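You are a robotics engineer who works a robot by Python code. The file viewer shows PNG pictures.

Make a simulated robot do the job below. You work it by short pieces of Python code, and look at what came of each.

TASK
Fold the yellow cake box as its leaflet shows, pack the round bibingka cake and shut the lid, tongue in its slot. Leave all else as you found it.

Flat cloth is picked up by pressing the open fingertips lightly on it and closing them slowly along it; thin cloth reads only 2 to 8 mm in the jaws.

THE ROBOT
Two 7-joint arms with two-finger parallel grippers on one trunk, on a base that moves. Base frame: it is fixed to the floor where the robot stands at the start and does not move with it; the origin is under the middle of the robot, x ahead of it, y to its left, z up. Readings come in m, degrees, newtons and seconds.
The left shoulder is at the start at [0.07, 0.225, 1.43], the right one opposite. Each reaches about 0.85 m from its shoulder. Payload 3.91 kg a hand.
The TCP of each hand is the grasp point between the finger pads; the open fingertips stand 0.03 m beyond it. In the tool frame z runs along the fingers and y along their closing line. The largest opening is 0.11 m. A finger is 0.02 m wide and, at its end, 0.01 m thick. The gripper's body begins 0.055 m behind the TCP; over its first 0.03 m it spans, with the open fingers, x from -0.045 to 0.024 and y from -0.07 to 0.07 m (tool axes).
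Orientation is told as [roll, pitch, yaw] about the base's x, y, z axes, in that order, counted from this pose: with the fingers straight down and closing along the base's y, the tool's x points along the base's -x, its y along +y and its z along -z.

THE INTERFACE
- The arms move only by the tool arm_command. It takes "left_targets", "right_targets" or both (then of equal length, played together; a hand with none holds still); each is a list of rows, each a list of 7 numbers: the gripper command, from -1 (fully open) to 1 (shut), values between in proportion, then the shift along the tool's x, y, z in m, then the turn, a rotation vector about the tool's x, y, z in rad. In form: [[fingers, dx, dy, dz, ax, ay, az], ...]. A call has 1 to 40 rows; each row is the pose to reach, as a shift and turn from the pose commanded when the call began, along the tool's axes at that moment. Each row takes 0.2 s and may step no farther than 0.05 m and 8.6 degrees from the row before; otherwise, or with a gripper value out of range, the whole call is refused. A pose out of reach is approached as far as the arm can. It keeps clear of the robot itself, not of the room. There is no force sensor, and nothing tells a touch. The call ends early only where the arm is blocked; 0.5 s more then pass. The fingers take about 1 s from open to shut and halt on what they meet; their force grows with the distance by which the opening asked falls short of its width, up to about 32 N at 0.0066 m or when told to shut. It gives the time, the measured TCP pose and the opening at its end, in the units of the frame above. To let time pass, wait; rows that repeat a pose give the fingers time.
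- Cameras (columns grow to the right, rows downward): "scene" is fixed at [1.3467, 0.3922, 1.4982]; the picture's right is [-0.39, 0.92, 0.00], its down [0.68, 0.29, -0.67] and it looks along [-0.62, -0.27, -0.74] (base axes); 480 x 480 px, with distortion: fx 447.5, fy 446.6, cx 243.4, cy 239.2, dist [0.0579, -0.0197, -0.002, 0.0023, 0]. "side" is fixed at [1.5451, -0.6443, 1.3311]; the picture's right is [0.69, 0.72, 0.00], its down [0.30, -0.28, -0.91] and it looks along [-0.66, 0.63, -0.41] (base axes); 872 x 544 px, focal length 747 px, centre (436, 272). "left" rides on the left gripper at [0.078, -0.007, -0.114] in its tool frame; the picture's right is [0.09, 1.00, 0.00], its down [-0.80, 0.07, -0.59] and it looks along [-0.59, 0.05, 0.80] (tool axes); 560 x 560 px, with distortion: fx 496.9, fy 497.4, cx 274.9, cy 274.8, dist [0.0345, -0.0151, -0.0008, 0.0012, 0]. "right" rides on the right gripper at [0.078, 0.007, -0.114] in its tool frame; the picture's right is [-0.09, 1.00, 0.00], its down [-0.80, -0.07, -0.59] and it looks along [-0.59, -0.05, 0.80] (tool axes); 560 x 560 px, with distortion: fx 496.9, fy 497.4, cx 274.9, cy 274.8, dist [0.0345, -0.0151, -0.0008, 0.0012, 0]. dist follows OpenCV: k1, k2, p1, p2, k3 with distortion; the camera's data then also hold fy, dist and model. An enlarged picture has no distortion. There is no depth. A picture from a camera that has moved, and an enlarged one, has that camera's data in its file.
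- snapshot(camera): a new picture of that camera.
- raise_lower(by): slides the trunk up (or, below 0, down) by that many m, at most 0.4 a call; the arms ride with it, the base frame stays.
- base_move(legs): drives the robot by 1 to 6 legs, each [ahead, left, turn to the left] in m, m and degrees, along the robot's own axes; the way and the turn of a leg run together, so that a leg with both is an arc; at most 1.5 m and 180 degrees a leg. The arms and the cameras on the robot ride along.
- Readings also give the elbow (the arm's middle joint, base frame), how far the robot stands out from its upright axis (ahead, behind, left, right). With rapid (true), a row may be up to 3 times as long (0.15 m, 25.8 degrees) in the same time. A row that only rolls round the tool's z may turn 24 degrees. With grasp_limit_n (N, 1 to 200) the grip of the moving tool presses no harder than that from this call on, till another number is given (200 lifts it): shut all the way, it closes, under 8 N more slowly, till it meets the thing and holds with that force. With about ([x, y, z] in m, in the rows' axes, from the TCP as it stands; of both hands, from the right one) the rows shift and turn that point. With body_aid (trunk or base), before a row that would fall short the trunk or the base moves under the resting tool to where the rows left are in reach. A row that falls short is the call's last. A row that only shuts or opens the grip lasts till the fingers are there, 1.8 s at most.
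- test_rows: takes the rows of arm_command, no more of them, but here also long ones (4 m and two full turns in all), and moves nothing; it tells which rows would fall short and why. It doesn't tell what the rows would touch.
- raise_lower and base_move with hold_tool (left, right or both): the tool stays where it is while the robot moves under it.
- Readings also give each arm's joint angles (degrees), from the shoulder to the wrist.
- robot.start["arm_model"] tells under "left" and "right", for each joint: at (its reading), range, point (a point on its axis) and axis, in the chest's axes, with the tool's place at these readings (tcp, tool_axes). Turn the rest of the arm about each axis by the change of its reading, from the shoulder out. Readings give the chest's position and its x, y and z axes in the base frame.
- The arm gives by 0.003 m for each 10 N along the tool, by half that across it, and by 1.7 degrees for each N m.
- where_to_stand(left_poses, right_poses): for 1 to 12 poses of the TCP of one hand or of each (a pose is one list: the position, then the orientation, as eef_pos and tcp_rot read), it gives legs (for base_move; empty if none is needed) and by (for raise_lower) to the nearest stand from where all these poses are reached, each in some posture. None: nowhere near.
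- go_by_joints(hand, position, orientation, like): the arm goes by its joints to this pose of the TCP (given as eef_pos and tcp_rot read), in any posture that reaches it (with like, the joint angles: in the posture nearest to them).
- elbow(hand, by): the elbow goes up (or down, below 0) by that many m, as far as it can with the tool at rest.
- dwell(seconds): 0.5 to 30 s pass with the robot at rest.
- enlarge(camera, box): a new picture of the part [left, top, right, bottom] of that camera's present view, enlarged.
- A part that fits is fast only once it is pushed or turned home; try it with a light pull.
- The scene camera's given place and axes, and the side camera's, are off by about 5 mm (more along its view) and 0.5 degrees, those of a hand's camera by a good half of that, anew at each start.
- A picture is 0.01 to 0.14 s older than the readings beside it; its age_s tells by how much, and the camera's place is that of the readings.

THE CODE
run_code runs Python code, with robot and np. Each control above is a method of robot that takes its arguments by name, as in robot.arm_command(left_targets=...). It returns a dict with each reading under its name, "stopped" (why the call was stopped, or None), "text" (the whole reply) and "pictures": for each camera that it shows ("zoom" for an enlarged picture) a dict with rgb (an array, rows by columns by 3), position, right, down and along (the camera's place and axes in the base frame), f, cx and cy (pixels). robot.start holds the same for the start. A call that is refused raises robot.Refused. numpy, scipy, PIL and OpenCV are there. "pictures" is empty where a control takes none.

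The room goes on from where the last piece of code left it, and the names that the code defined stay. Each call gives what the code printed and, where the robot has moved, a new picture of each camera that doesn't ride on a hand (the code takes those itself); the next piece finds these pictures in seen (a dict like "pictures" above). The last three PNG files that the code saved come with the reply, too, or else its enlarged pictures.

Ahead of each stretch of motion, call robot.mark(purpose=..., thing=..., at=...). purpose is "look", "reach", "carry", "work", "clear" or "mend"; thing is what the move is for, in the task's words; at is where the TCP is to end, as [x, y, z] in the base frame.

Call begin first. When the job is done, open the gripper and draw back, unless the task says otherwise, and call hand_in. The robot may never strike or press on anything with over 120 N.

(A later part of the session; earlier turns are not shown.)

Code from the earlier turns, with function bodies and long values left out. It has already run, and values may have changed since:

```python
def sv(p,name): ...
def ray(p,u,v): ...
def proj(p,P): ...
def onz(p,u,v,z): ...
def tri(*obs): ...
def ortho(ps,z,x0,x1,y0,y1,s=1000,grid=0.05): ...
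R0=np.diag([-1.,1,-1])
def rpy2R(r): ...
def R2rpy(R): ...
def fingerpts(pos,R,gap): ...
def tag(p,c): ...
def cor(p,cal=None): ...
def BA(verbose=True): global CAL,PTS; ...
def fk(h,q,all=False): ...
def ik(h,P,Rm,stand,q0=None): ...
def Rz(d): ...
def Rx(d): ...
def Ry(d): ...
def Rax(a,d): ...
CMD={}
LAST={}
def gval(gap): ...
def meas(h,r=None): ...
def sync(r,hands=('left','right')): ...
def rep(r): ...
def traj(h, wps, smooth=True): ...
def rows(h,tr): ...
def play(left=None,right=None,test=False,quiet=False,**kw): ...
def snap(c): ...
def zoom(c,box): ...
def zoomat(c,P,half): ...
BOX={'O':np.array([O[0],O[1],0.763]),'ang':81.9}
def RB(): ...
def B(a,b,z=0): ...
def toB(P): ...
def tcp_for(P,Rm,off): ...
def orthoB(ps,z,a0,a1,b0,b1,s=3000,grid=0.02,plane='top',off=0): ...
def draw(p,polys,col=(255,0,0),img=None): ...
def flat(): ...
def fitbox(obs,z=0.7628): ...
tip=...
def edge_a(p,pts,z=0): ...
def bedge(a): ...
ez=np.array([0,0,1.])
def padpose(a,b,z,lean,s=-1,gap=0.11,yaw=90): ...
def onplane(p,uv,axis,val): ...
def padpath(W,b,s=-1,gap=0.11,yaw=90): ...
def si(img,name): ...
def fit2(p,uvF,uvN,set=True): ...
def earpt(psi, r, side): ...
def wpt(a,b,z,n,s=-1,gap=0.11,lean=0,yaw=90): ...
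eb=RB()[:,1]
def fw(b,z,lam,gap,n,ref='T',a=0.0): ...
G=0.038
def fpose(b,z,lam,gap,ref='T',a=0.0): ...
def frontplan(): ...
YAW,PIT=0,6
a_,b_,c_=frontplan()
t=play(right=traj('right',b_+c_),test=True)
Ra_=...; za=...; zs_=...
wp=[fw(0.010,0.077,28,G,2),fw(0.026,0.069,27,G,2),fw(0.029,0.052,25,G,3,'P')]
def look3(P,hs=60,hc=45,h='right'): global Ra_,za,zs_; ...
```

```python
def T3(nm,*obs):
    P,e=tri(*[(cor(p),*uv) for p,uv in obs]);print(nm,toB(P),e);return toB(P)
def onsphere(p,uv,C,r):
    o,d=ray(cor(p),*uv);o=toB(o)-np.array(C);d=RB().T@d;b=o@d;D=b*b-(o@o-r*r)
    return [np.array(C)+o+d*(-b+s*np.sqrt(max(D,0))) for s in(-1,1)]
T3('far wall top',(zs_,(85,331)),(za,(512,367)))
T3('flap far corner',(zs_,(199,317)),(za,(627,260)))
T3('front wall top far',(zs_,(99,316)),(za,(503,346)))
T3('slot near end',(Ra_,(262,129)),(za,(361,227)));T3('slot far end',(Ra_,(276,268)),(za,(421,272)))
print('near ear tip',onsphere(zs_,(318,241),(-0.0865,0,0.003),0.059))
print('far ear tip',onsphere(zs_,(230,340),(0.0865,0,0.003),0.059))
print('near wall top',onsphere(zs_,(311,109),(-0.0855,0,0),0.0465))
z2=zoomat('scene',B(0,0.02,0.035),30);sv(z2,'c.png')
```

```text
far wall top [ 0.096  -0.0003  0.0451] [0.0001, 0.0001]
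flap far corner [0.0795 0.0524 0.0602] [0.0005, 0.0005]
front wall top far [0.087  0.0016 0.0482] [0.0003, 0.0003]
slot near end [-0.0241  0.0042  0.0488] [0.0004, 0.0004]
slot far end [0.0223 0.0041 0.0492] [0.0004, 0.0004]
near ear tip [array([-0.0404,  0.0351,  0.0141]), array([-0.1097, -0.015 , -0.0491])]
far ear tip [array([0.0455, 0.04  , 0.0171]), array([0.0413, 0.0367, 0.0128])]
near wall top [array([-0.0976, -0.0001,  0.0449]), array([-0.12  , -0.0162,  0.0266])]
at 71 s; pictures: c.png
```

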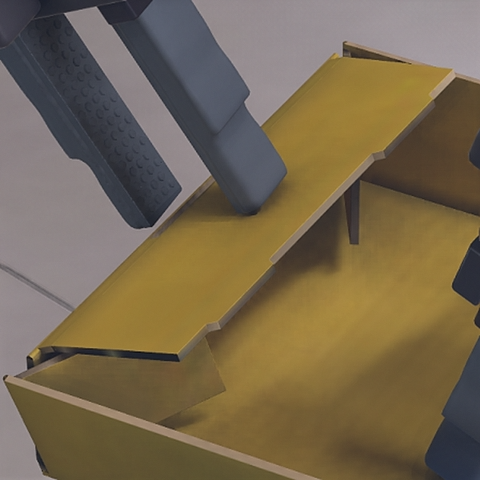

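```python
robot.mark(purpose='work',thing='inner flap of the front wall',at=c_[-1][0].tolist())
p=CMD['right'][0].copy()
r=play(right=traj('right',[(p-0.010*eb+0.003*ez,None,None,4)]));print(tip('right',1),tip('right',-1))
look3(B(0,0.02,0.035),hc=36)
```

```text
t 72.5 stopped None base [0.1238, 0.0403, 0.1] chest z 1.3219
  left [ 0.5696 -0.0343  0.7944] [0.1, -25.4, -94.1] gap 0.0701 dev mm [ 1.7 -2.7  7.7] deg [-0.4 -0.1  0.1] q [16, -8, -19, 62, -53, -62, -23]
  right [ 0.5667 -0.1736  0.8392] [25.5, 5.3, -1.0] gap 0.0381 dev mm [-1.3  0.3  1.8] deg [ 0.4 -0.1 -0.1] q [10, -9, 12, 84, 52, -107, -59]
  | right joints allow a turn about the tool's z of: [0.0, -10.0]
[-0.0008  0.0202  0.0576] [-0.0008 -0.0142  0.0413]
at 73 s; pictures: scene, side, b.png, a.png
```

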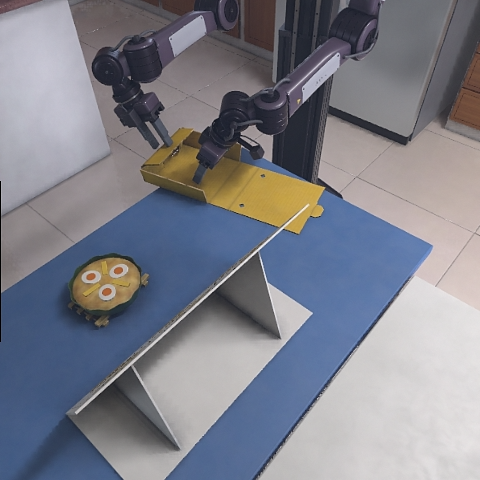

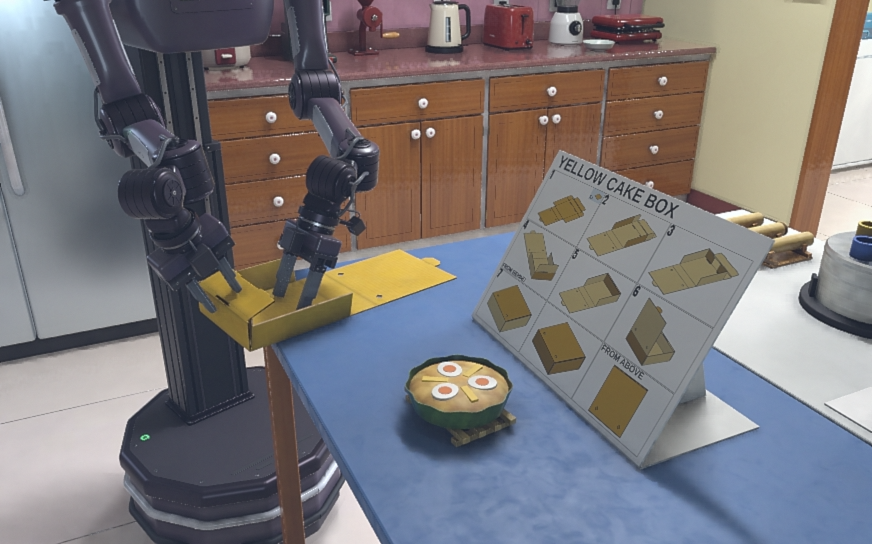

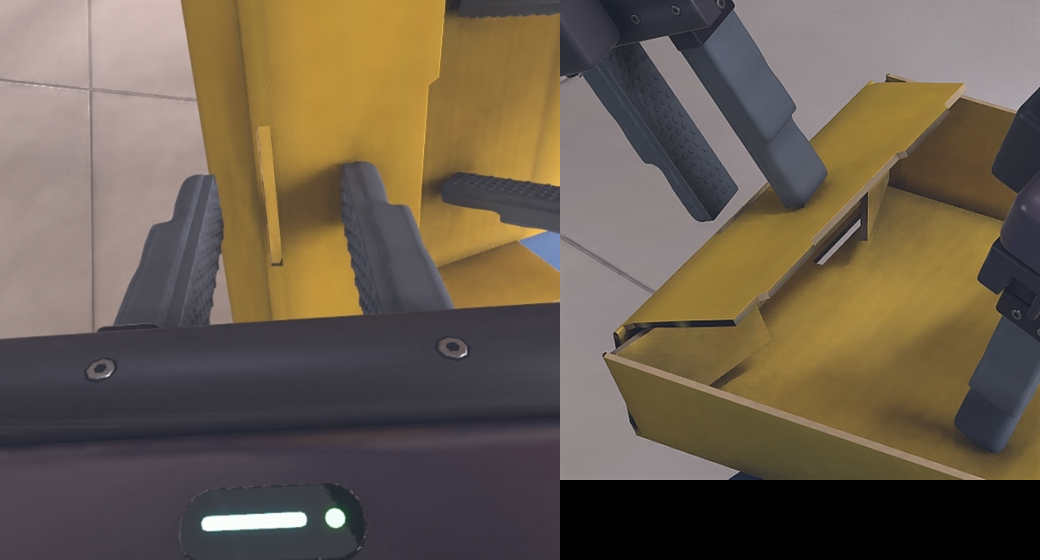

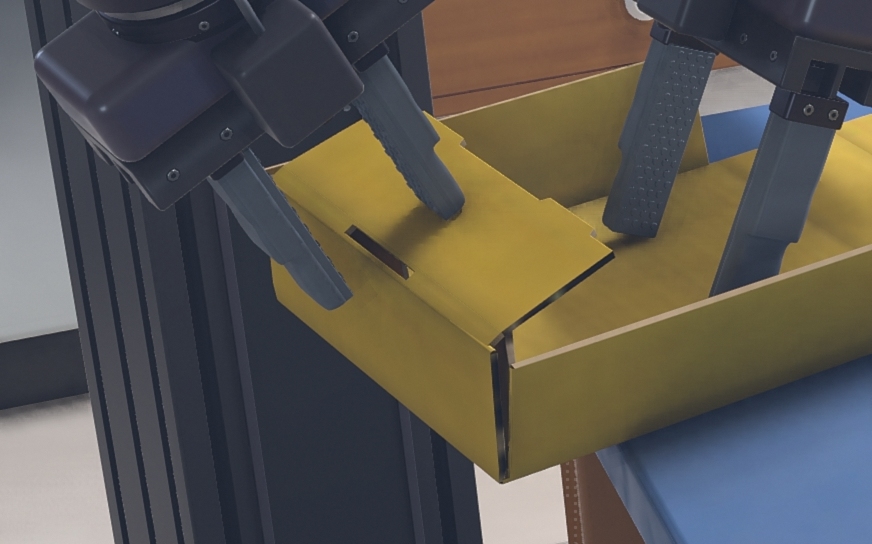

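```python
def state(ft,fc,fwt,ne,fe):
    if ft: T3('far wall top',(zs_,ft[0]),(za,ft[1]))
    if fc: T3('flap far corner',(zs_,fc[0]),(za,fc[1]))
    if fwt: T3('front wall top far',(zs_,fwt[0]),(za,fwt[1]))
    if ne: print('near ear tip',onsphere(zs_,ne,(-0.0865,0,0.003),0.059)[0])
    if fe: print('far ear tip',onsphere(zs_,fe,(0.0865,0,0.003),0.059),onplane(zs_,fe,2,0.012))
state([(46,355),(512,367)],[(175,321),(611,252)],[(57,335),(493,349)],(304,239),(210,343))
T3('slot near end',(Ra_,(264,127)),(za,(349,229)))
```

```text
far wall top [ 0.0962 -0.0004  0.045 ] [0.0002, 0.0002]
flap far corner [0.079  0.0471 0.0648] [0.0003, 0.0003]
front wall top far [ 0.0868 -0.0016  0.0477] [0.0008, 0.0008]
near ear tip [-0.0342  0.0239  0.0161]
far ear tip [array([0.0505, 0.0377, 0.0306]), array([0.0337, 0.024 , 0.0136])] [0.0321 0.0227 0.012 ]
slot near end [-0.0235 -0.0005  0.0496] [0.0005, 0.0005]
at 73 s; pictures: none, as the robot has not moved
```

```python
offR=np.array([-0.0015,-0.001,0.0015])
wp=[fw(0.0225,0.049,23,0.033,3,'P'),fw(0.0215,0.039,20,0.029,4,'P')]
tr_=traj('right',wp)
t=play(right=tr_,test=True)
if 'every row' in t['text']:
    r=play(right=tr_);print(tip('right',1),tip('right',-1))
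    look3(B(0,0.02,0.035),hc=36)
```

```text
TEST every row is in reach
t 74.1 stopped None base [0.1237, 0.0401, 0.1] chest z 1.3208
  left [ 0.5688 -0.0345  0.7962] [0.5, -25.4, -94.1] gap 0.0701 dev mm [ 0.9 -2.9  9.5] deg [-0.4 -0.4  0.3] q [16, -8, -19, 62, -53, -62, -23]
  right [ 0.5661 -0.1678  0.8368] [21.9, 5.0, -0.8] gap 0.0316 dev mm [-2.4 -2.4 12.8] deg [ 1.8 -0.7  0.5] q [10, -9, 8, 84, 52, -105, -57]
  | right joints allow a turn about the tool's z of: [10.0, -10.0]
[-0.0018  0.0217  0.0521] [-0.0014 -0.0076  0.0404]
at 74 s; pictures: scene, side, b.png, a.png
```

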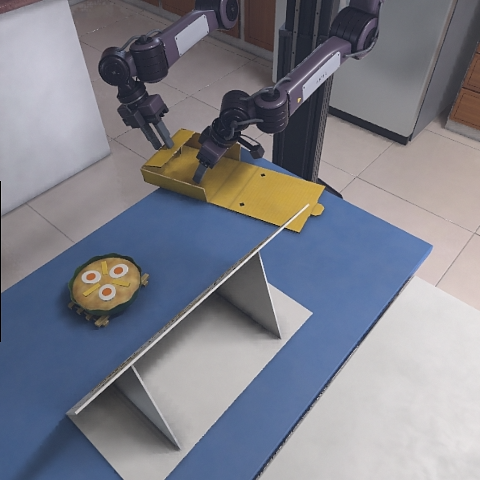

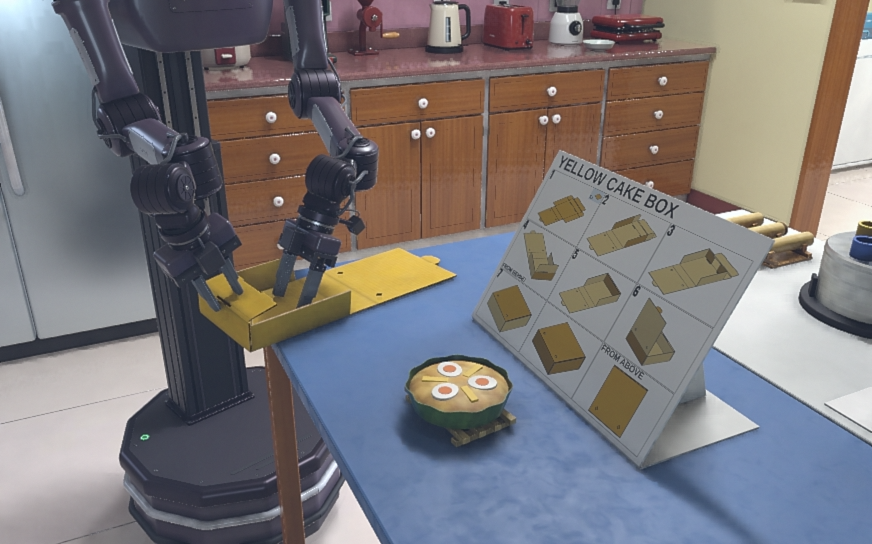

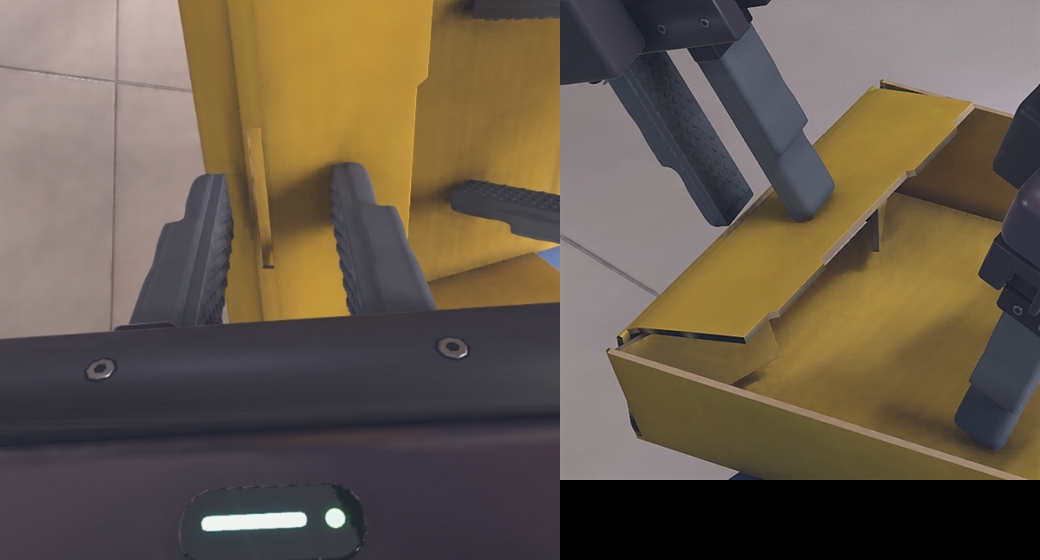

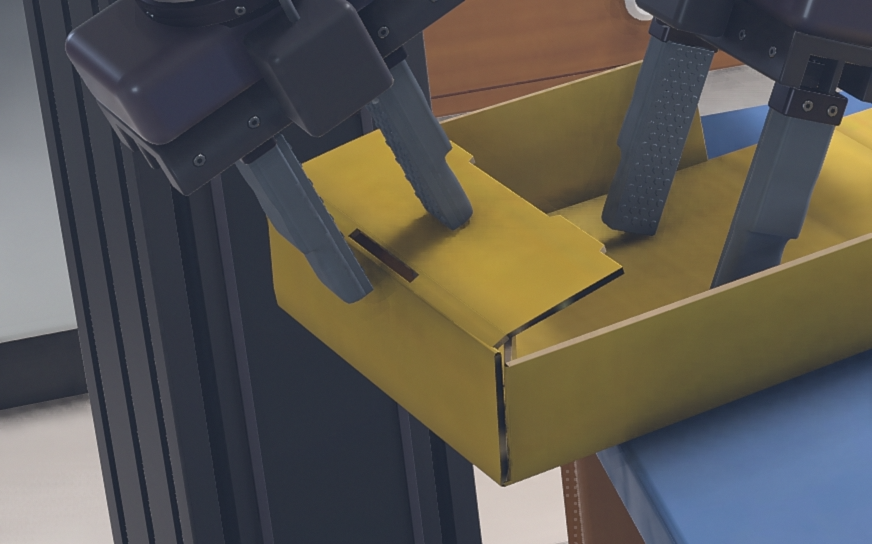

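```python
offR=np.array([-0.0015,-0.001,0.0])
def fwa(a,b,z,lam,gap,n): # inner fingertip centre at a
    Rm=RB()@Rx(lam)@Ry(PIT)@R0
    return (tcp_for(B(a,b,z),Rm,[0,gap/2,0.03])-offR,Rm,gap,n)
G2=0.03
rel=[fwa(0,0.021,0.060,23,0.034,2),fwa(0.005,0.008,0.085,22,0.034,2),fwa(0.06,0.012,0.105,18,G2,3),fwa(0.116,0.04,0.07,14,G2,4),fwa(0.114,0.045,0.036,12,G2,3)]
far=[fwa(0.093,0.045,0.036,12,G2,3),fwa(0.093,0.045,0.036,12,G2,1),fwa(0.108,0.045,0.04,12,G2,3)]
near=[fwa(0.095,0.04,0.07,12,G2,2),fwa(-0.105,0.04,0.07,8,G2,7),fwa(-0.118,0.04,0.036,8,G2,3),fwa(-0.095,0.04,0.036,8,G2,3)]
full=traj('right',rel+far+near)
print(robot.test_rows(right_targets=rows('right',full))['text'])
```

```text
right hand would fall short: row 4, 5, 6, 7, 8, 9, 10, 25, 26, 27, 28, 29, 30, 31, 32, 33, 34, 35, 36 (row 4: the arm would meet the robot's body; short by 0.009 m and 0.0 degrees; another posture of the arm reaches the last pose; with body_aid the robot looks for a place from which the rows are in reach)
at 74 s; pictures: scene, side
```

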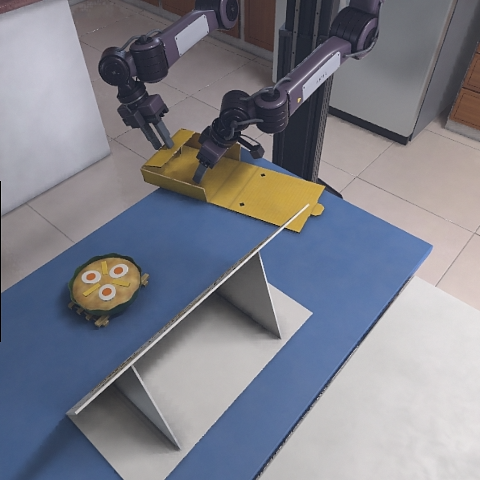

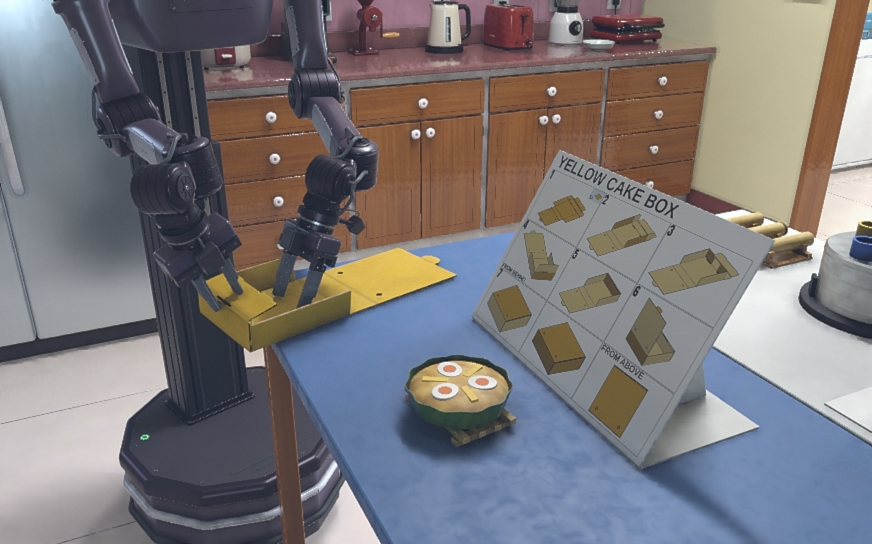

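```python
robot.mark(purpose='mend',thing='side walls of the yellow cake box (lean out, ears block the flap)',at=far[0][0].tolist())
r=play(right=traj('right',[fwa(0,0.019,0.061,23,0.036,3)]))
print(r['left_elbow'],r['right_elbow'])
before={h:meas(h) for h in('left','right')}
r=robot.raise_lower(by=0.06,hold_tool='both');rep(r)
print(r['left_elbow'],r['right_elbow'])
full=traj('right',rel[1:]+far+near)
print(robot.test_rows(right_targets=rows('right',full))['text'])
look3(B(0,0.02,0.035),hc=36)
```

```text
t 75.2 stopped None base [0.1238, 0.0403, 0.1] chest z 1.3199
  left [ 0.5677 -0.033   0.7936] [0.1, -25.3, -93.8] gap 0.0701 dev mm [-0.2 -1.4  6.9] deg [-0.3 -0.1  0.4] q [16, -8, -19, 63, -53, -62, -22]
  right [ 0.5671 -0.1718  0.8454] [23.2, 5.4, -0.9] gap 0.0356 dev mm [-2.   0.3  1.2] deg [ 0.1 -0.1  0.2] q [10, -6, 7, 84, 57, -108, -60]
  | right joints allow a turn about the tool's z of: [0.0, -30.0]
[0.295, 0.2179, 1.0393] [0.2585, -0.1514, 1.0282]
t 76.2 stopped None base [0.1237, 0.0402, 0.1] chest z 1.3403
  left [ 0.5677 -0.033   0.7935] [0.1, -25.3, -94.0] gap 0.07 dev mm [-0.2 -1.4  6.8] deg [-0.3 -0.1  0.2] q [17, -7, -21, 58, -50, -58, -25]
  right [ 0.5669 -0.172   0.8452] [23.3, 5.5, -1.0] gap 0.0361 dev mm [-2.2  0.1  1. ] deg [ 0.2 -0.   0.1] q [11, -9, 11, 81, 55, -104, -62]
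  | right hand out of reach, approached as far as the arm can: row 1
[0.2984, 0.2234, 1.0618] [0.2656, -0.1391, 1.0489]
right hand would fall short: row 4, 24, 25, 26, 27, 28, 29, 30, 31, 32, 33, 34 (row 4: the arm would meet the robot's body; short by 0.011 m and 1.0 degrees; another posture of the arm reaches the last pose; with body_aid the robot looks for a place from which the rows are in reach)
at 76 s; pictures: scene, side, b.png, a.png
```

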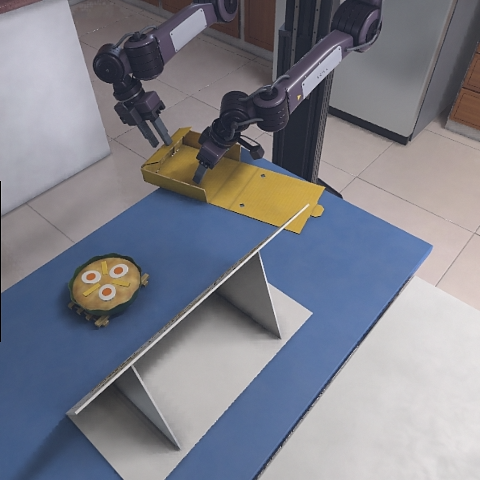

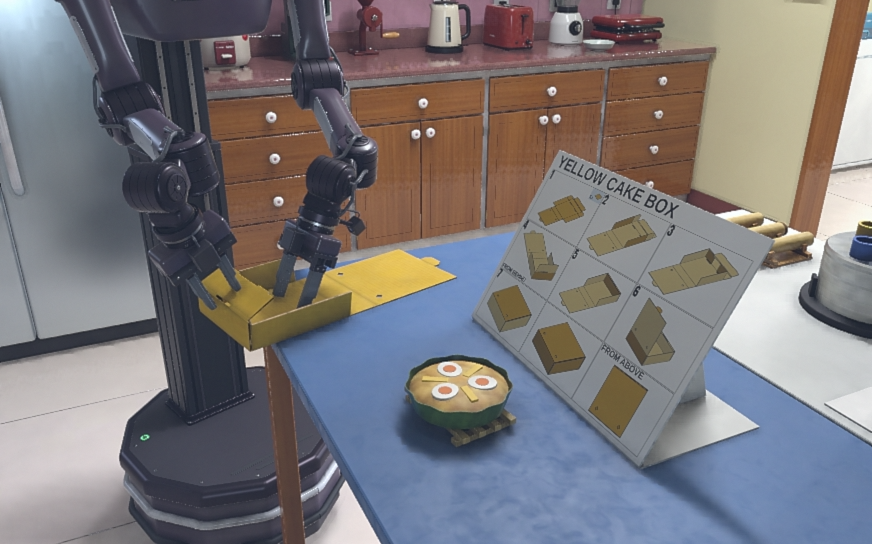

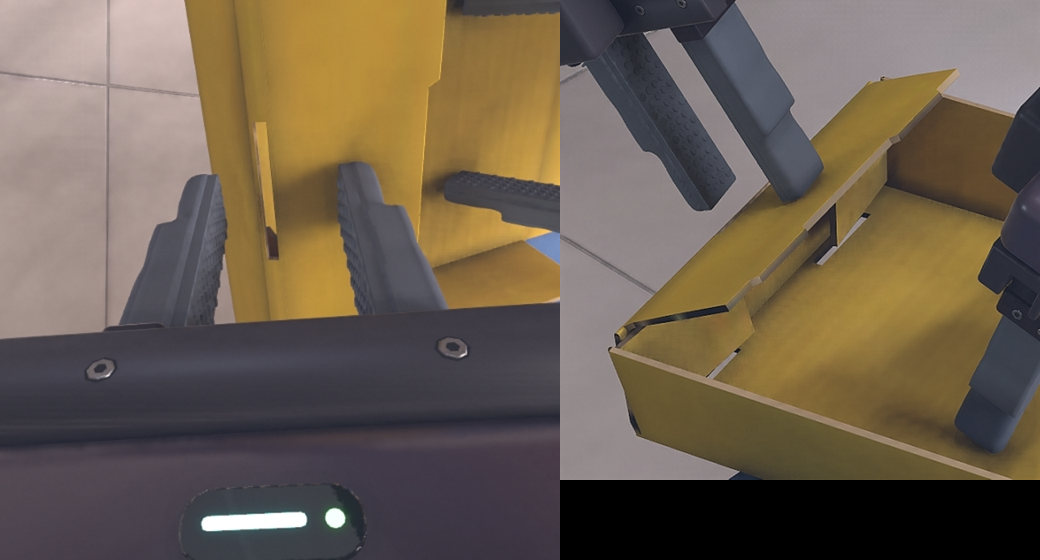

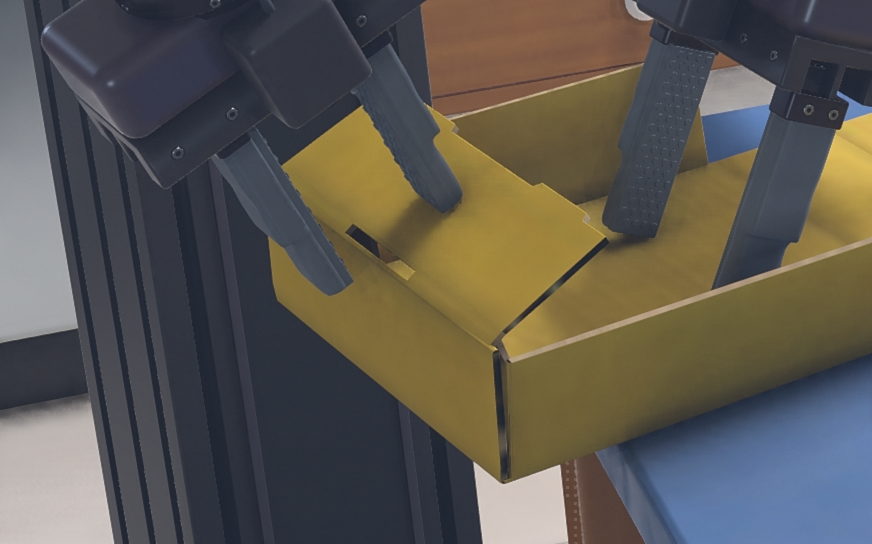

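```python
state([(51,348),(507,361)],[(166,307),(605,238)],[(57,335),(495,349)],(275,245),(193,332))
print('near wall top',onsphere(zs_,(322,78),(-0.0855,0,0),0.0465)[0])
print('far wall rear top', onplane(zoomat('side',B(0.087,0.176,0.03),30),(436,272),1,0.176))
zz=zoomat('side',B(0,0.176,0.03),60);si(draw(zz,[[B(s*0.0855,0.176,0),B(s*0.0855,0.176,0.0465),B(s*0.0855,0.0,0.0465)] for s in(1,-1)]),'a.png')
z2=zoomat('scene',B(0,0.06,0.03),50);si(draw(z2,[[B(s*0.0855,0.176,0),B(s*0.0855,0.176,0.0465),B(s*0.0855,0.0,0.0465),B(s*0.0855,0,0)] for s in(1,-1)]),'b.png')
```

```text
far wall top [ 0.0929 -0.0003  0.0459] [0.0002, 0.0002]
flap far corner [0.0799 0.045  0.071 ] [0.0004, 0.0004]
front wall top far [ 0.0873 -0.0012  0.0479] [0.0006, 0.0006]
near ear tip [-0.0297  0.0129  0.0126]
far ear tip [array([0.0564, 0.0355, 0.0392]), array([0.0299, 0.0138, 0.0126])] [0.0293 0.0132 0.012 ]
near wall top [-0.095  -0.0016  0.0455]
far wall rear top [0.085  0.176  0.0294]
at 76 s; pictures: a.png, b.png
```

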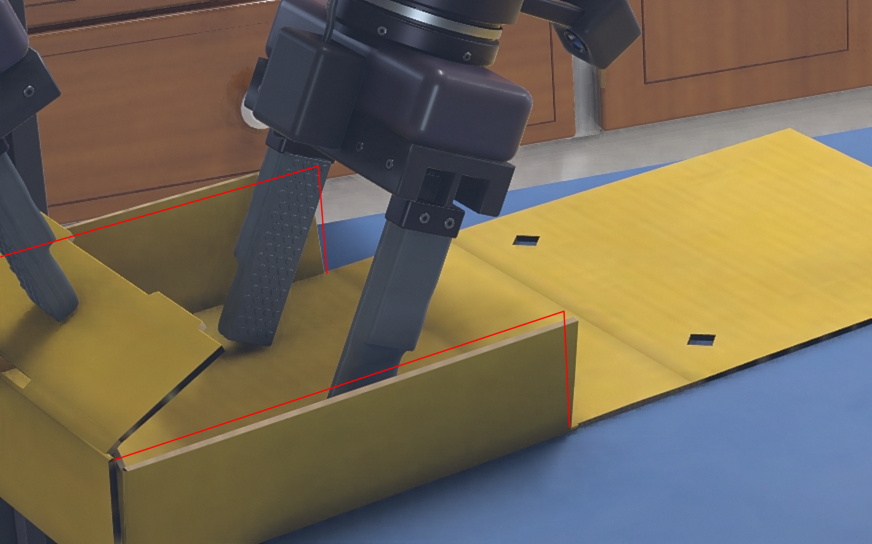

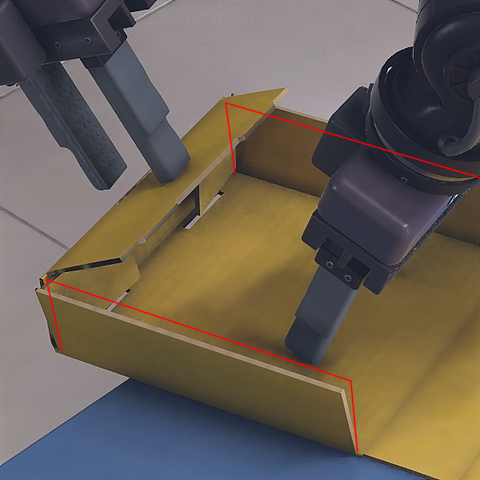

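```python
rel=[fwa(0.012,0.004,0.080,22,0.034,3),fwa(0.07,-0.004,0.094,20,G2,4),fwa(0.118,0.03,0.075,14,G2,4),fwa(0.114,0.048,0.036,12,G2,3)]
far=[fwa(0.093,0.048,0.036,12,G2,3),fwa(0.093,0.048,0.036,12,G2,1)]
tr_=traj('right',rel+far)
t=play(right=tr_,test=True)
if 'every row' in t['text']:
    r=play(right=tr_);print(tip('right',1,0.0096),tip('right',-1,0.0096))
    z2=zoomat('scene',B(0,0.05,0.03),50);si(draw(z2,[[B(s*0.0855,0.176,0),B(s*0.0855,0.176,0.0465),B(s*0.0855,0.0,0.0465),B(s*0.0855,0,0)] for s in(1,-1)]),'c.png')
    zz=zoomat('side',B(0,0.07,0.03),70);si(draw(zz,[[B(s*0.0855,0.176,0),B(s*0.0855,0.176,0.0465),B(s*0.0855,0.0,0.0465)] for s in(1,-1)]),'a.png')
```

```text
TEST every row is in reach
t 79.9 stopped None base [0.1238, 0.0402, 0.1] chest z 1.3422
  left [ 0.5673 -0.0331  0.7935] [0.1, -25.4, -94.2] gap 0.07 dev mm [-0.6 -1.5  6.8] deg [-0.4 -0.1  0. ] q [17, -7, -21, 58, -50, -58, -25]
  right [ 0.6648 -0.1426  0.8249] [12.0, 5.2, -2.0] gap 0.0305 dev mm [ 0.7 -1.1  0. ] deg [-0.1 -0.7  0.3] q [29, -12, 11, 54, 49, -85, -49]
  | right joints allow a turn about the tool's z of: [0.0, -320.0]
[0.0858 0.048  0.0369] [0.086  0.0181 0.0306]
at 80 s; pictures: scene, side, c.png, a.png
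```

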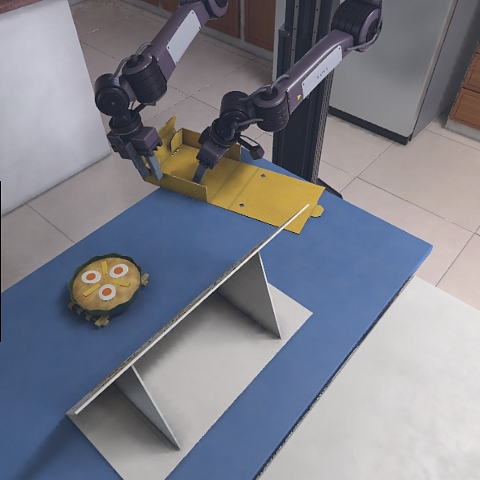

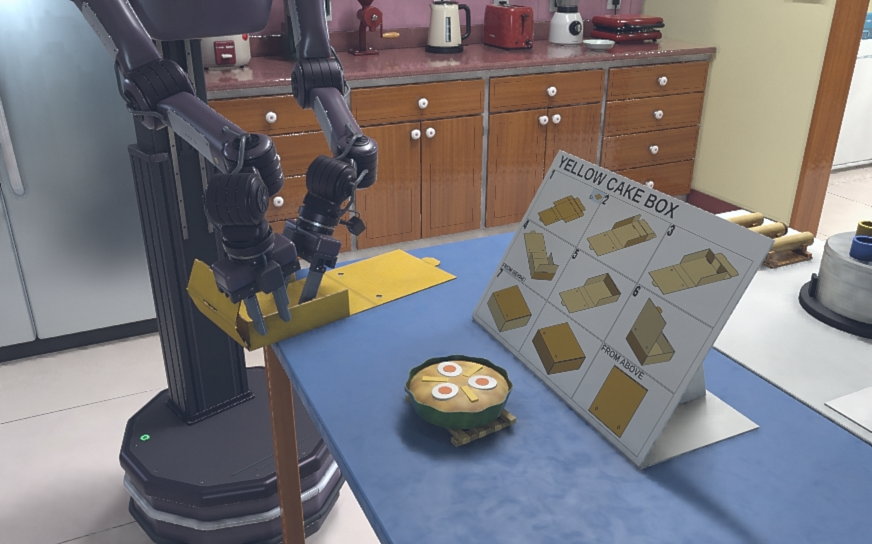

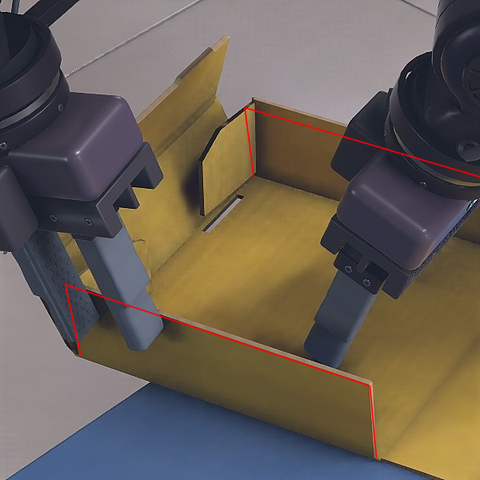

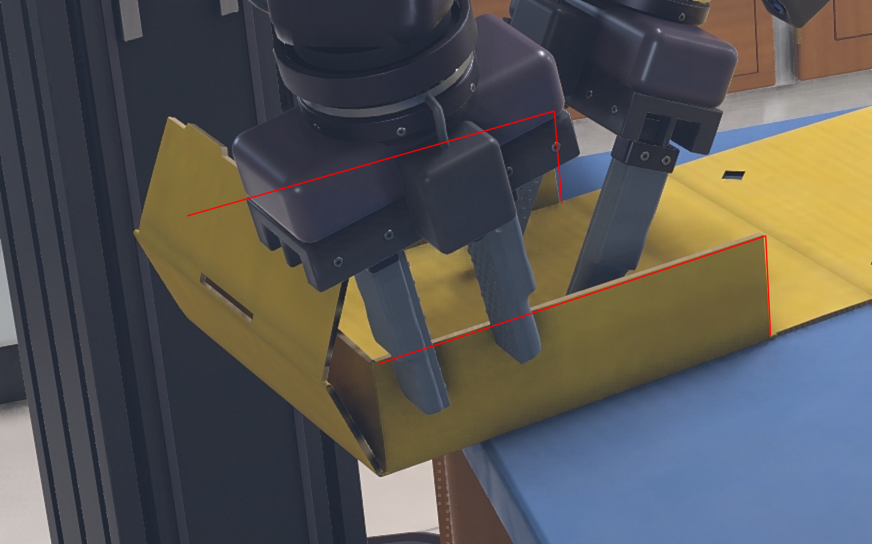

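```python
r=play(right=traj('right',[fwa(0.089,0.048,0.036,12,G2,2),fwa(0.089,0.048,0.036,12,G2,3),fwa(0.112,0.046,0.042,12,G2,4)]))
WL=lambda:[[B(s*0.0855,0.176,0),B(s*0.0855,0.176,0.0465),B(s*0.0855,0.0,0.0465),B(s*0.0855,0,0)] for s in(1,-1)]
z2=zoomat('scene',B(0,0.05,0.03),50);si(draw(z2,WL()),'c.png')
zz=zoomat('side',B(0.08,0.15,0.03),35);si(draw(zz,WL()),'a.png')
```

```text
t 82.7 stopped None base [0.1236, 0.0402, 0.1] chest z 1.3418
  left [ 0.5666 -0.0349  0.794 ] [0.0, -25.4, -95.2] gap 0.07 dev mm [-1.3 -3.3  7.3] deg [-0.4  0.  -1. ] q [17, -7, -21, 58, -50, -58, -26]
  right [ 0.6807 -0.145   0.8305] [12.2, 5.8, -2.0] gap 0.0305 dev mm [-2.3 -0.3 -0.4] deg [ 0.1 -0.1  0.2] q [28, -9, 10, 56, 19, -88, -21]
  | right joints allow a turn about the tool's z of: [310.0, -320.0]
at 83 s; pictures: scene, side, c.png, a.png
```

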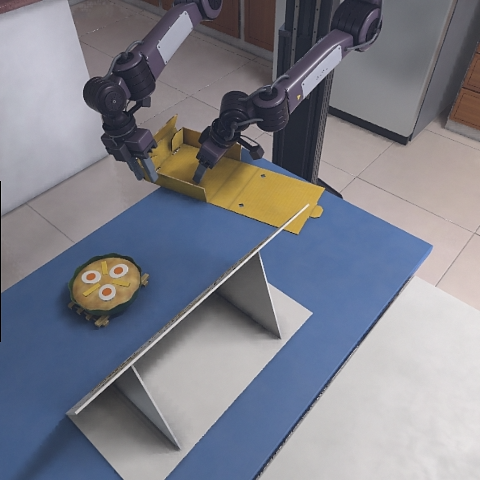

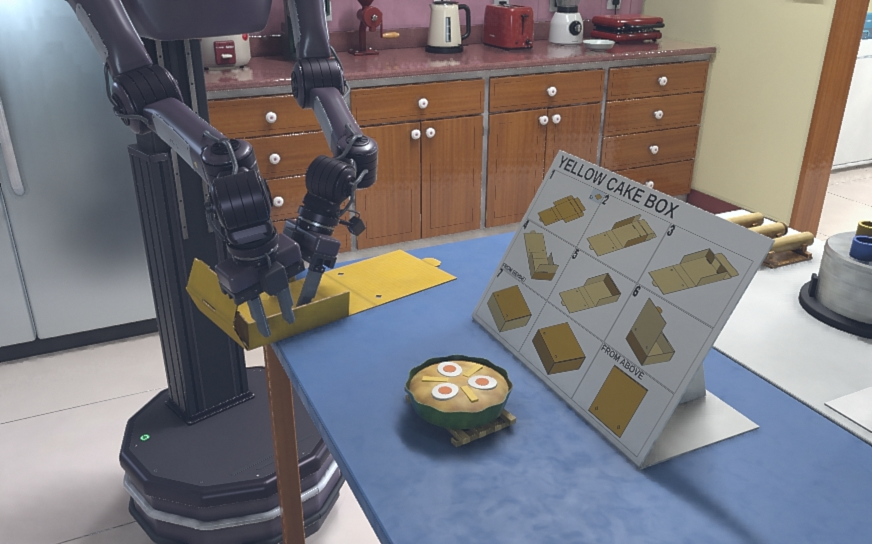

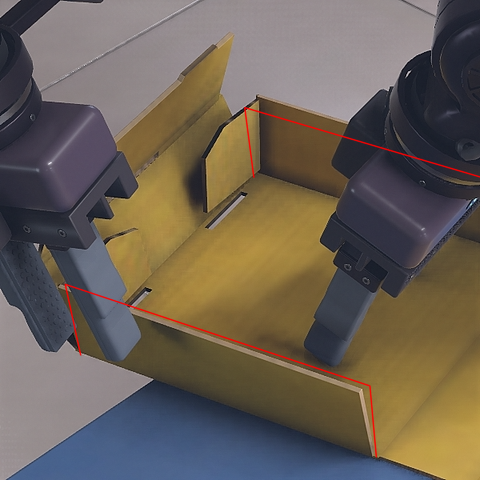

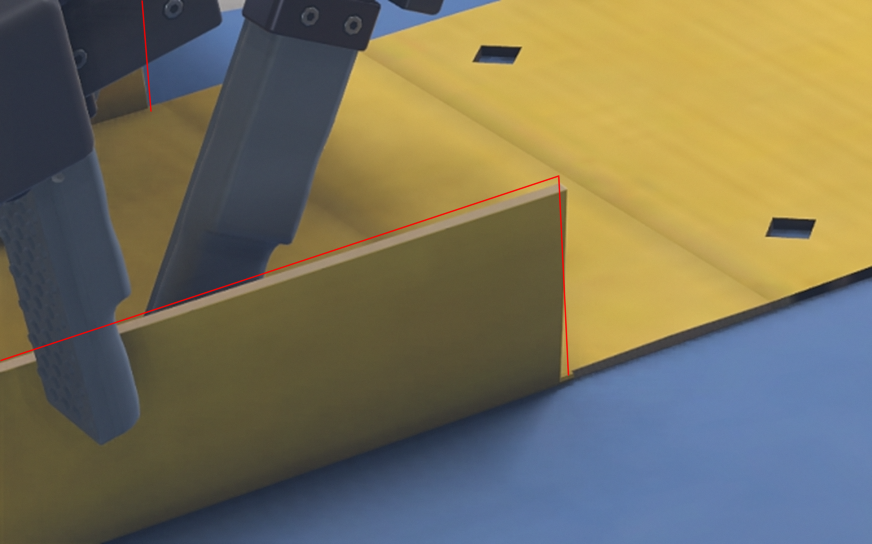

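```python
x=fitbox([(z2,(244.5,194),(-0.0655,0.00375)),(z2,(208,226),(-0.0295,0.00375)),(z2,(149,289),(0.0295,0.00375)),(zz,(497,55),(-0.0594,0.2547)),(zz,(790,228),(0.0594,0.2547))])
BOX['O']=np.array([x[0],x[1],0.7628]);BOX['ang']=x[2];ea=RB()[:,0];eb=RB()[:,1]
print(tip('left',1,0.0096),tip('left',-1,0.0096))
offL=np.array([0.0,-0.0005,0.0015])
def lp(a,b,z,gap,n,tilt=25):
    Rm=RB()@Rx(-tilt)@Rz(-90)@R0
    return (tcp_for(B(a,b,z),Rm,[0.0096,0,0.03])-offL,Rm,gap,n)
wp=[lp(-0.005,0.128,0.03,0.06,2),lp(-0.03,0.135,0.06,0.045,2),lp(-0.085,0.143,0.056,0.04,3),lp(-0.087,0.143,0.004,0.035,4),lp(-0.0858,0.143,0.004,0.0,1),lp(-0.0858,0.143,0.004,0.0,2)]
tl=traj('left',wp)
O3=np.array([0.568,-0.035,0.7628]);ang3=88
dR=Rz(ang3-BOX['ang']);pT=O3+dR@(wp[-1][0]-BOX['O']);RT=dR@wp[-1][1]
print(robot.test_rows(left_targets=rows('left',traj('left',wp+[(pT,RT,0.0,9)])))['text'])
```

```text
fit [ 0.5598 -0.1646 85.6198] [-0.9 -0.2  1.4  1.8 -0.2 -0.1  0.1 -0.6 -0.4 -0.8]
[ 0.0318  0.1251 -0.    ] [-0.0382  0.1261 -0.    ]
every row is in reach
at 83 s; pictures: scene, side
```

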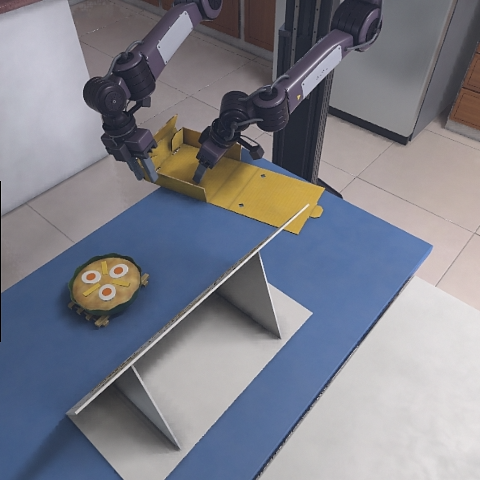

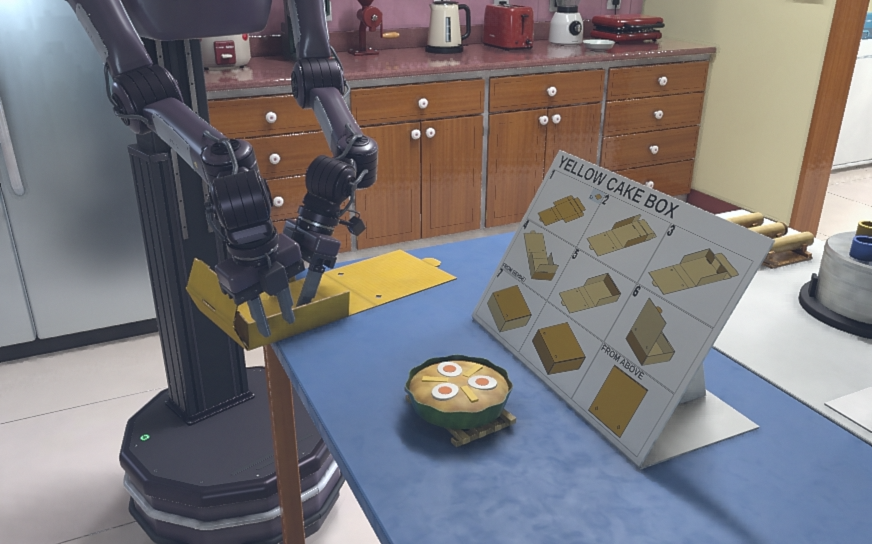

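```python
BOX['O']=BOX['O']+0.001*ea
wp=[lp(-0.005,0.128,0.03,0.06,2),lp(-0.03,0.135,0.06,0.045,2),lp(-0.085,0.143,0.056,0.04,3),lp(-0.0862,0.143,0.004,0.032,4),lp(-0.0858,0.143,0.004,0.0,2),lp(-0.0858,0.143,0.004,0.0,2)]
robot.mark(purpose='reach',thing='near side wall of the yellow cake box',at=wp[-1][0].tolist())
r=play(left=traj('left',wp));print(tip('left',1,0.0096))
z2=zoomat('scene',B(0,0.07,0.03),55);si(draw(z2,WL()),'c.png')
zz=zoomat('side',B(0,0.1,0.03),75);si(draw(zz,WL()),'a.png')
```

```text
t 86.7 stopped None base [0.1238, 0.0402, 0.1] chest z 1.3417
  left [ 0.4853 -0.0126  0.7975] [0.2, -24.9, -94.7] gap 0.0022 dev mm [-1.1 -1.6  1. ] deg [ 0.1 -0.2 -0.2] q [2, 0, -25, 79, -55, -60, -17]
  right [ 0.6827 -0.1459  0.8301] [12.2, 5.7, -2.0] gap 0.0305 dev mm [-0.3 -1.2 -0.8] deg [ 0.1 -0.2  0.2] q [28, -9, 10, 56, 19, -88, -21]
  | left joints allow a turn about the tool's z of: [250.0, -40.0]
[-0.0857  0.1419  0.0035]
at 87 s; pictures: scene, side, c.png, a.png
```

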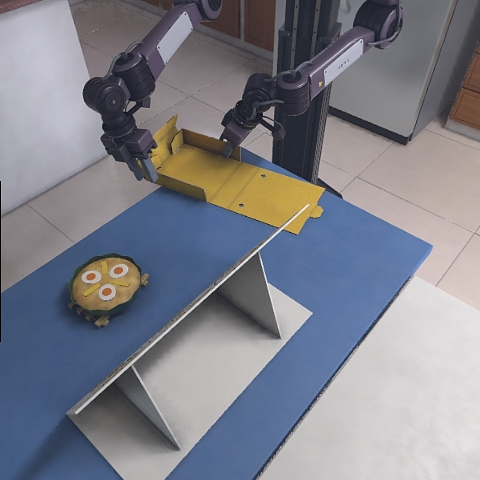

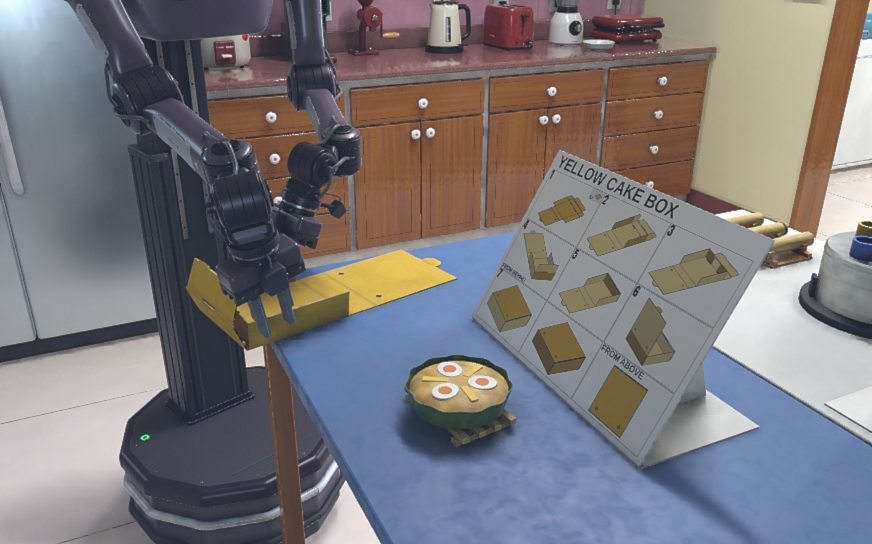

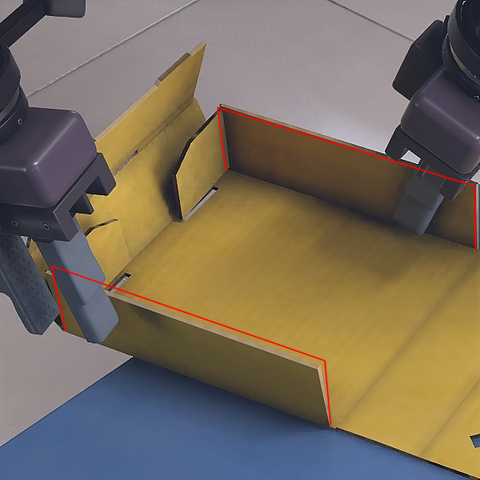

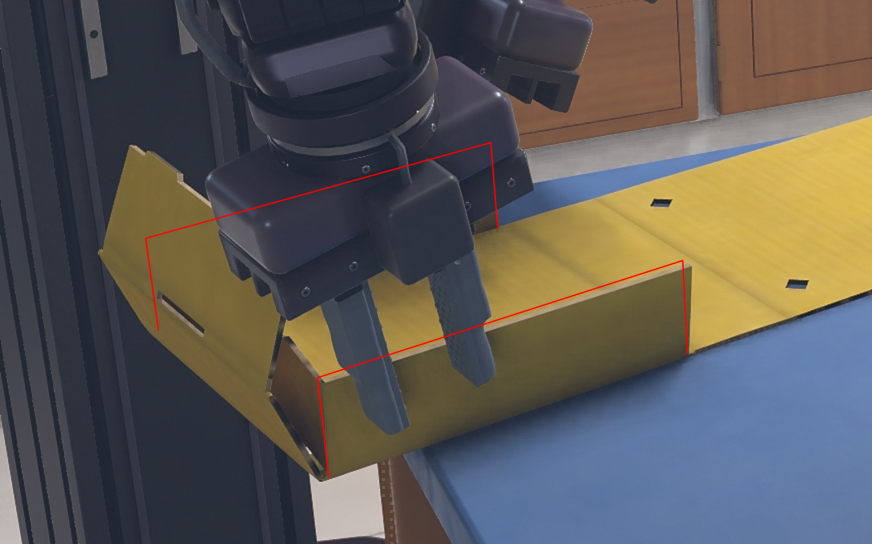

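```python
dR=Rz(ang3-BOX['ang']);pT=O3+dR@(CMD['left'][0]-BOX['O']);RT=dR@CMD['left'][1]
old=dict(BOX);BOX['O']=O3.copy();BOX['ang']=ang3;ea=RB()[:,0];eb=RB()[:,1]
def u(x): x=np.radians(x);return np.array([-np.cos(x),np.sin(x)])
def nn(x): x=np.radians(x);return np.array([-np.sin(x),-np.cos(x)])
def Cpt(al,ga,r): return np.array([-0.003,-0.0008])+0.048*u(al)+0.006*u(al+ga/2)+r*u(al+ga)+0.0012*nn(al+ga)
def roll():
    w=[]
    for al,ga in[(55,55),(66,60),(77,64),(86,69)]:
        c=Cpt(al,ga,0.038);w.append(fw(c[0],c[1],25,0.044,2))
    c=Cpt(88,90,0.030);w.append(fw(c[0],c[1],24,0.042,3,'P'))
    c=Cpt(89,120,0.030);w.append(fw(c[0],c[1],18,0.0365,3,'P'))
    c=Cpt(90,150,0.029);w.append(fw(c[0],c[1],8,0.024,3,'P'))
    c=Cpt(90,180,0.028);w.append(fw(c[0],c[1],0,0.009,3,'P'))
    return w
tl=traj('left',[(pT+[0,0,0.0005],RT,0.0,9),(pT-[0,0,0.002],None,None,3)])
for PIT in(0,4,-6):
    p=CMD['right'][0];Rm=CMD['right'][1]
    wr=[(p+[0.003,0,0.025],None,0.036,7),fw(-0.042,0.076,25,0.044,7)]
    trr=traj('right',wr+roll());n=len(trr)
    t=play(tl,trr,test=True)
    if 'every row' in t['text']: break
print(PIT)
if 'every row' in t['text']:
    robot.mark(purpose='carry',thing='yellow cake box (back onto the table)',at=pT.tolist())
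    r=play(tl,traj('right',wr))
    look3(B(0,0.06,0.035),hs=70,hc=55);si(draw(zs_,WL()),'c.png')
```

```text
TEST right hand would fall short: row 10, 11, 12, 13, 14, 15, 16, 17, 18, 19, 20, 21, 22, 23, 24, 25, 26, 27, 28, 29, 30, 31, 32, 33, 34 (row 10: the arm would meet the robot's body; short by 0.023 m and 3.0 degrees; another posture of the arm reaches the last pose; with body_aid the robot looks for a place from which the rows are in reach)
TEST right hand would fall short: row 16, 17, 18, 19, 20, 21, 22, 23, 24, 25, 26, 27, 28, 29, 30, 31, 32, 33, 34 (row 16: the arm would meet the robot's body; short by 0.012 m and 0.0 degrees; another posture of the arm reaches the last pose; with body_aid the robot looks for a place from which the rows are in reach)
TEST right hand would fall short: row 12, 13, 14, 15, 16, 17, 18, 19, 20, 21, 22 (row 12: the arm would meet the robot's body; short by 0.023 m and 3.0 degrees; another posture of the arm reaches the last pose; with body_aid the robot looks for a place from which the rows are in reach)
-6
at 87 s; pictures: scene, side
```

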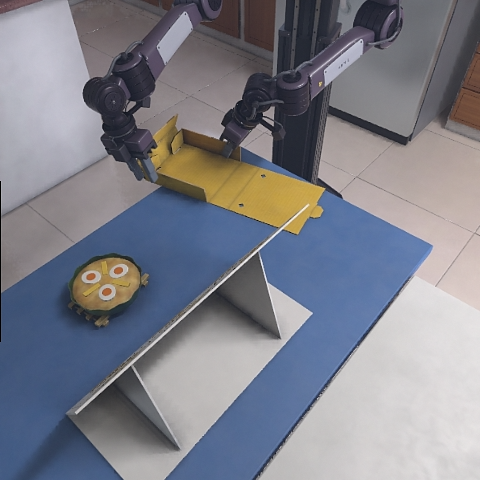

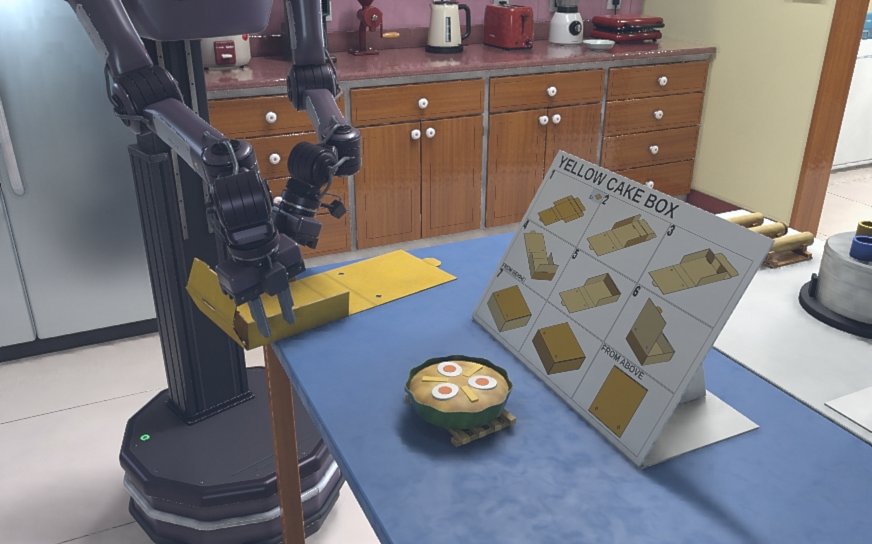

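```python
PIT=0
rr=LAST['r'];stand=(rr['chest position'][0],rr['chest position'][1],0.1,rr['chest position'][2]);qn=np.array(rr['right_joint angles'])
print(stand,rr['right_elbow'])
Pp,Rp,_,_=fw(-0.042,0.076,25,0.044,7)
for q0 in([15,20,-35,85,0,-85,20],[15,35,-55,85,-10,-75,30],[15,10,-25,85,10,-90,10]):
    q,e,el=ik('right',Pp,Rp,stand,q0);print(q.round(0),round(e,1),el.round(3))
    print([ (fk('right',qn+(q-qn)*s)[0]+np.array([stand[0],stand[1],stand[3]])).round(3).tolist() for s in(0,.25,.5,.75,1)])
    for w in roll()[3::2]+roll()[-1:]:
        q,e,el=ik('right',w[0],w[1],stand,q);print('   ',q.round(0),round(e,1),el.round(3))
```

```text
(0.127, 0.0409, 0.1, 1.3417) [0.349, -0.143, 1.088]
[ 15. -21.  43.  79. -82. -96.  47.] 6.4 [ 0.283 -0.09   1.071]
[[0.681, -0.145, 0.834], [0.673, -0.118, 0.842], [0.651, -0.106, 0.85], [0.616, -0.106, 0.853], [0.569, -0.116, 0.848]]
    [  8. -18.  23.  80. -71. -86.  53.] 0.0 [ 0.252 -0.099  1.06 ]
    [  6.  -8.   4.  78. -57. -79.  56.] 0.0 [ 0.243 -0.143  1.048]
    [ 10.   1. -18.  76. -45. -84.  65.] 0.0 [ 0.265 -0.185  1.05 ]
    [ 10.   1. -18.  76. -45. -84.  65.] 0.0 [ 0.265 -0.185  1.05 ]
[ 19.  32. -28.  81. -77. -29. 101.] 0.0 [ 0.296 -0.335  1.102]
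[[0.681, -0.145, 0.834], [0.747, -0.196, 0.865], [0.765, -0.177, 0.89], [0.705, -0.13, 0.881], [0.566, -0.117, 0.853]]
    [ 21.  24. -33.  79. -73. -35. 103.] 0.0 [ 0.311 -0.296  1.088]
    [ 24.  20. -38.  75. -70. -42. 103.] 0.0 [ 0.323 -0.278  1.087]
    [ 30.  13. -44.  67. -76. -60. 113.] 0.0 [ 0.352 -0.24   1.093]
    [ 30.  13. -44.  67. -76. -60. 113.] 0.0 [ 0.352 -0.24   1.093]
[  4. -21.  15.  90.  33. -95. -45.] 0.0 [ 0.234 -0.082  1.062]
[[0.681, -0.145, 0.834], [0.656, -0.131, 0.835], [0.628, -0.122, 0.838], [0.598, -0.117, 0.845], [0.566, -0.117, 0.853]]
    [ 11. -21.   2.  79.  79. -94. -75.] 15.5 [ 0.267 -0.078  1.071]
    [  1. -21.   0.  84.  29. -84. -27.] 0.0 [ 0.22  -0.078  1.062]
    [  6.  -7. -25.  77.  43. -84. -14.] 0.0 [ 0.245 -0.139  1.049]
    [  6.  -7. -25.  77.  43. -84. -14.] 0.0 [ 0.245 -0.139  1.049]
at 87 s; pictures: none, as the robot has not moved
```

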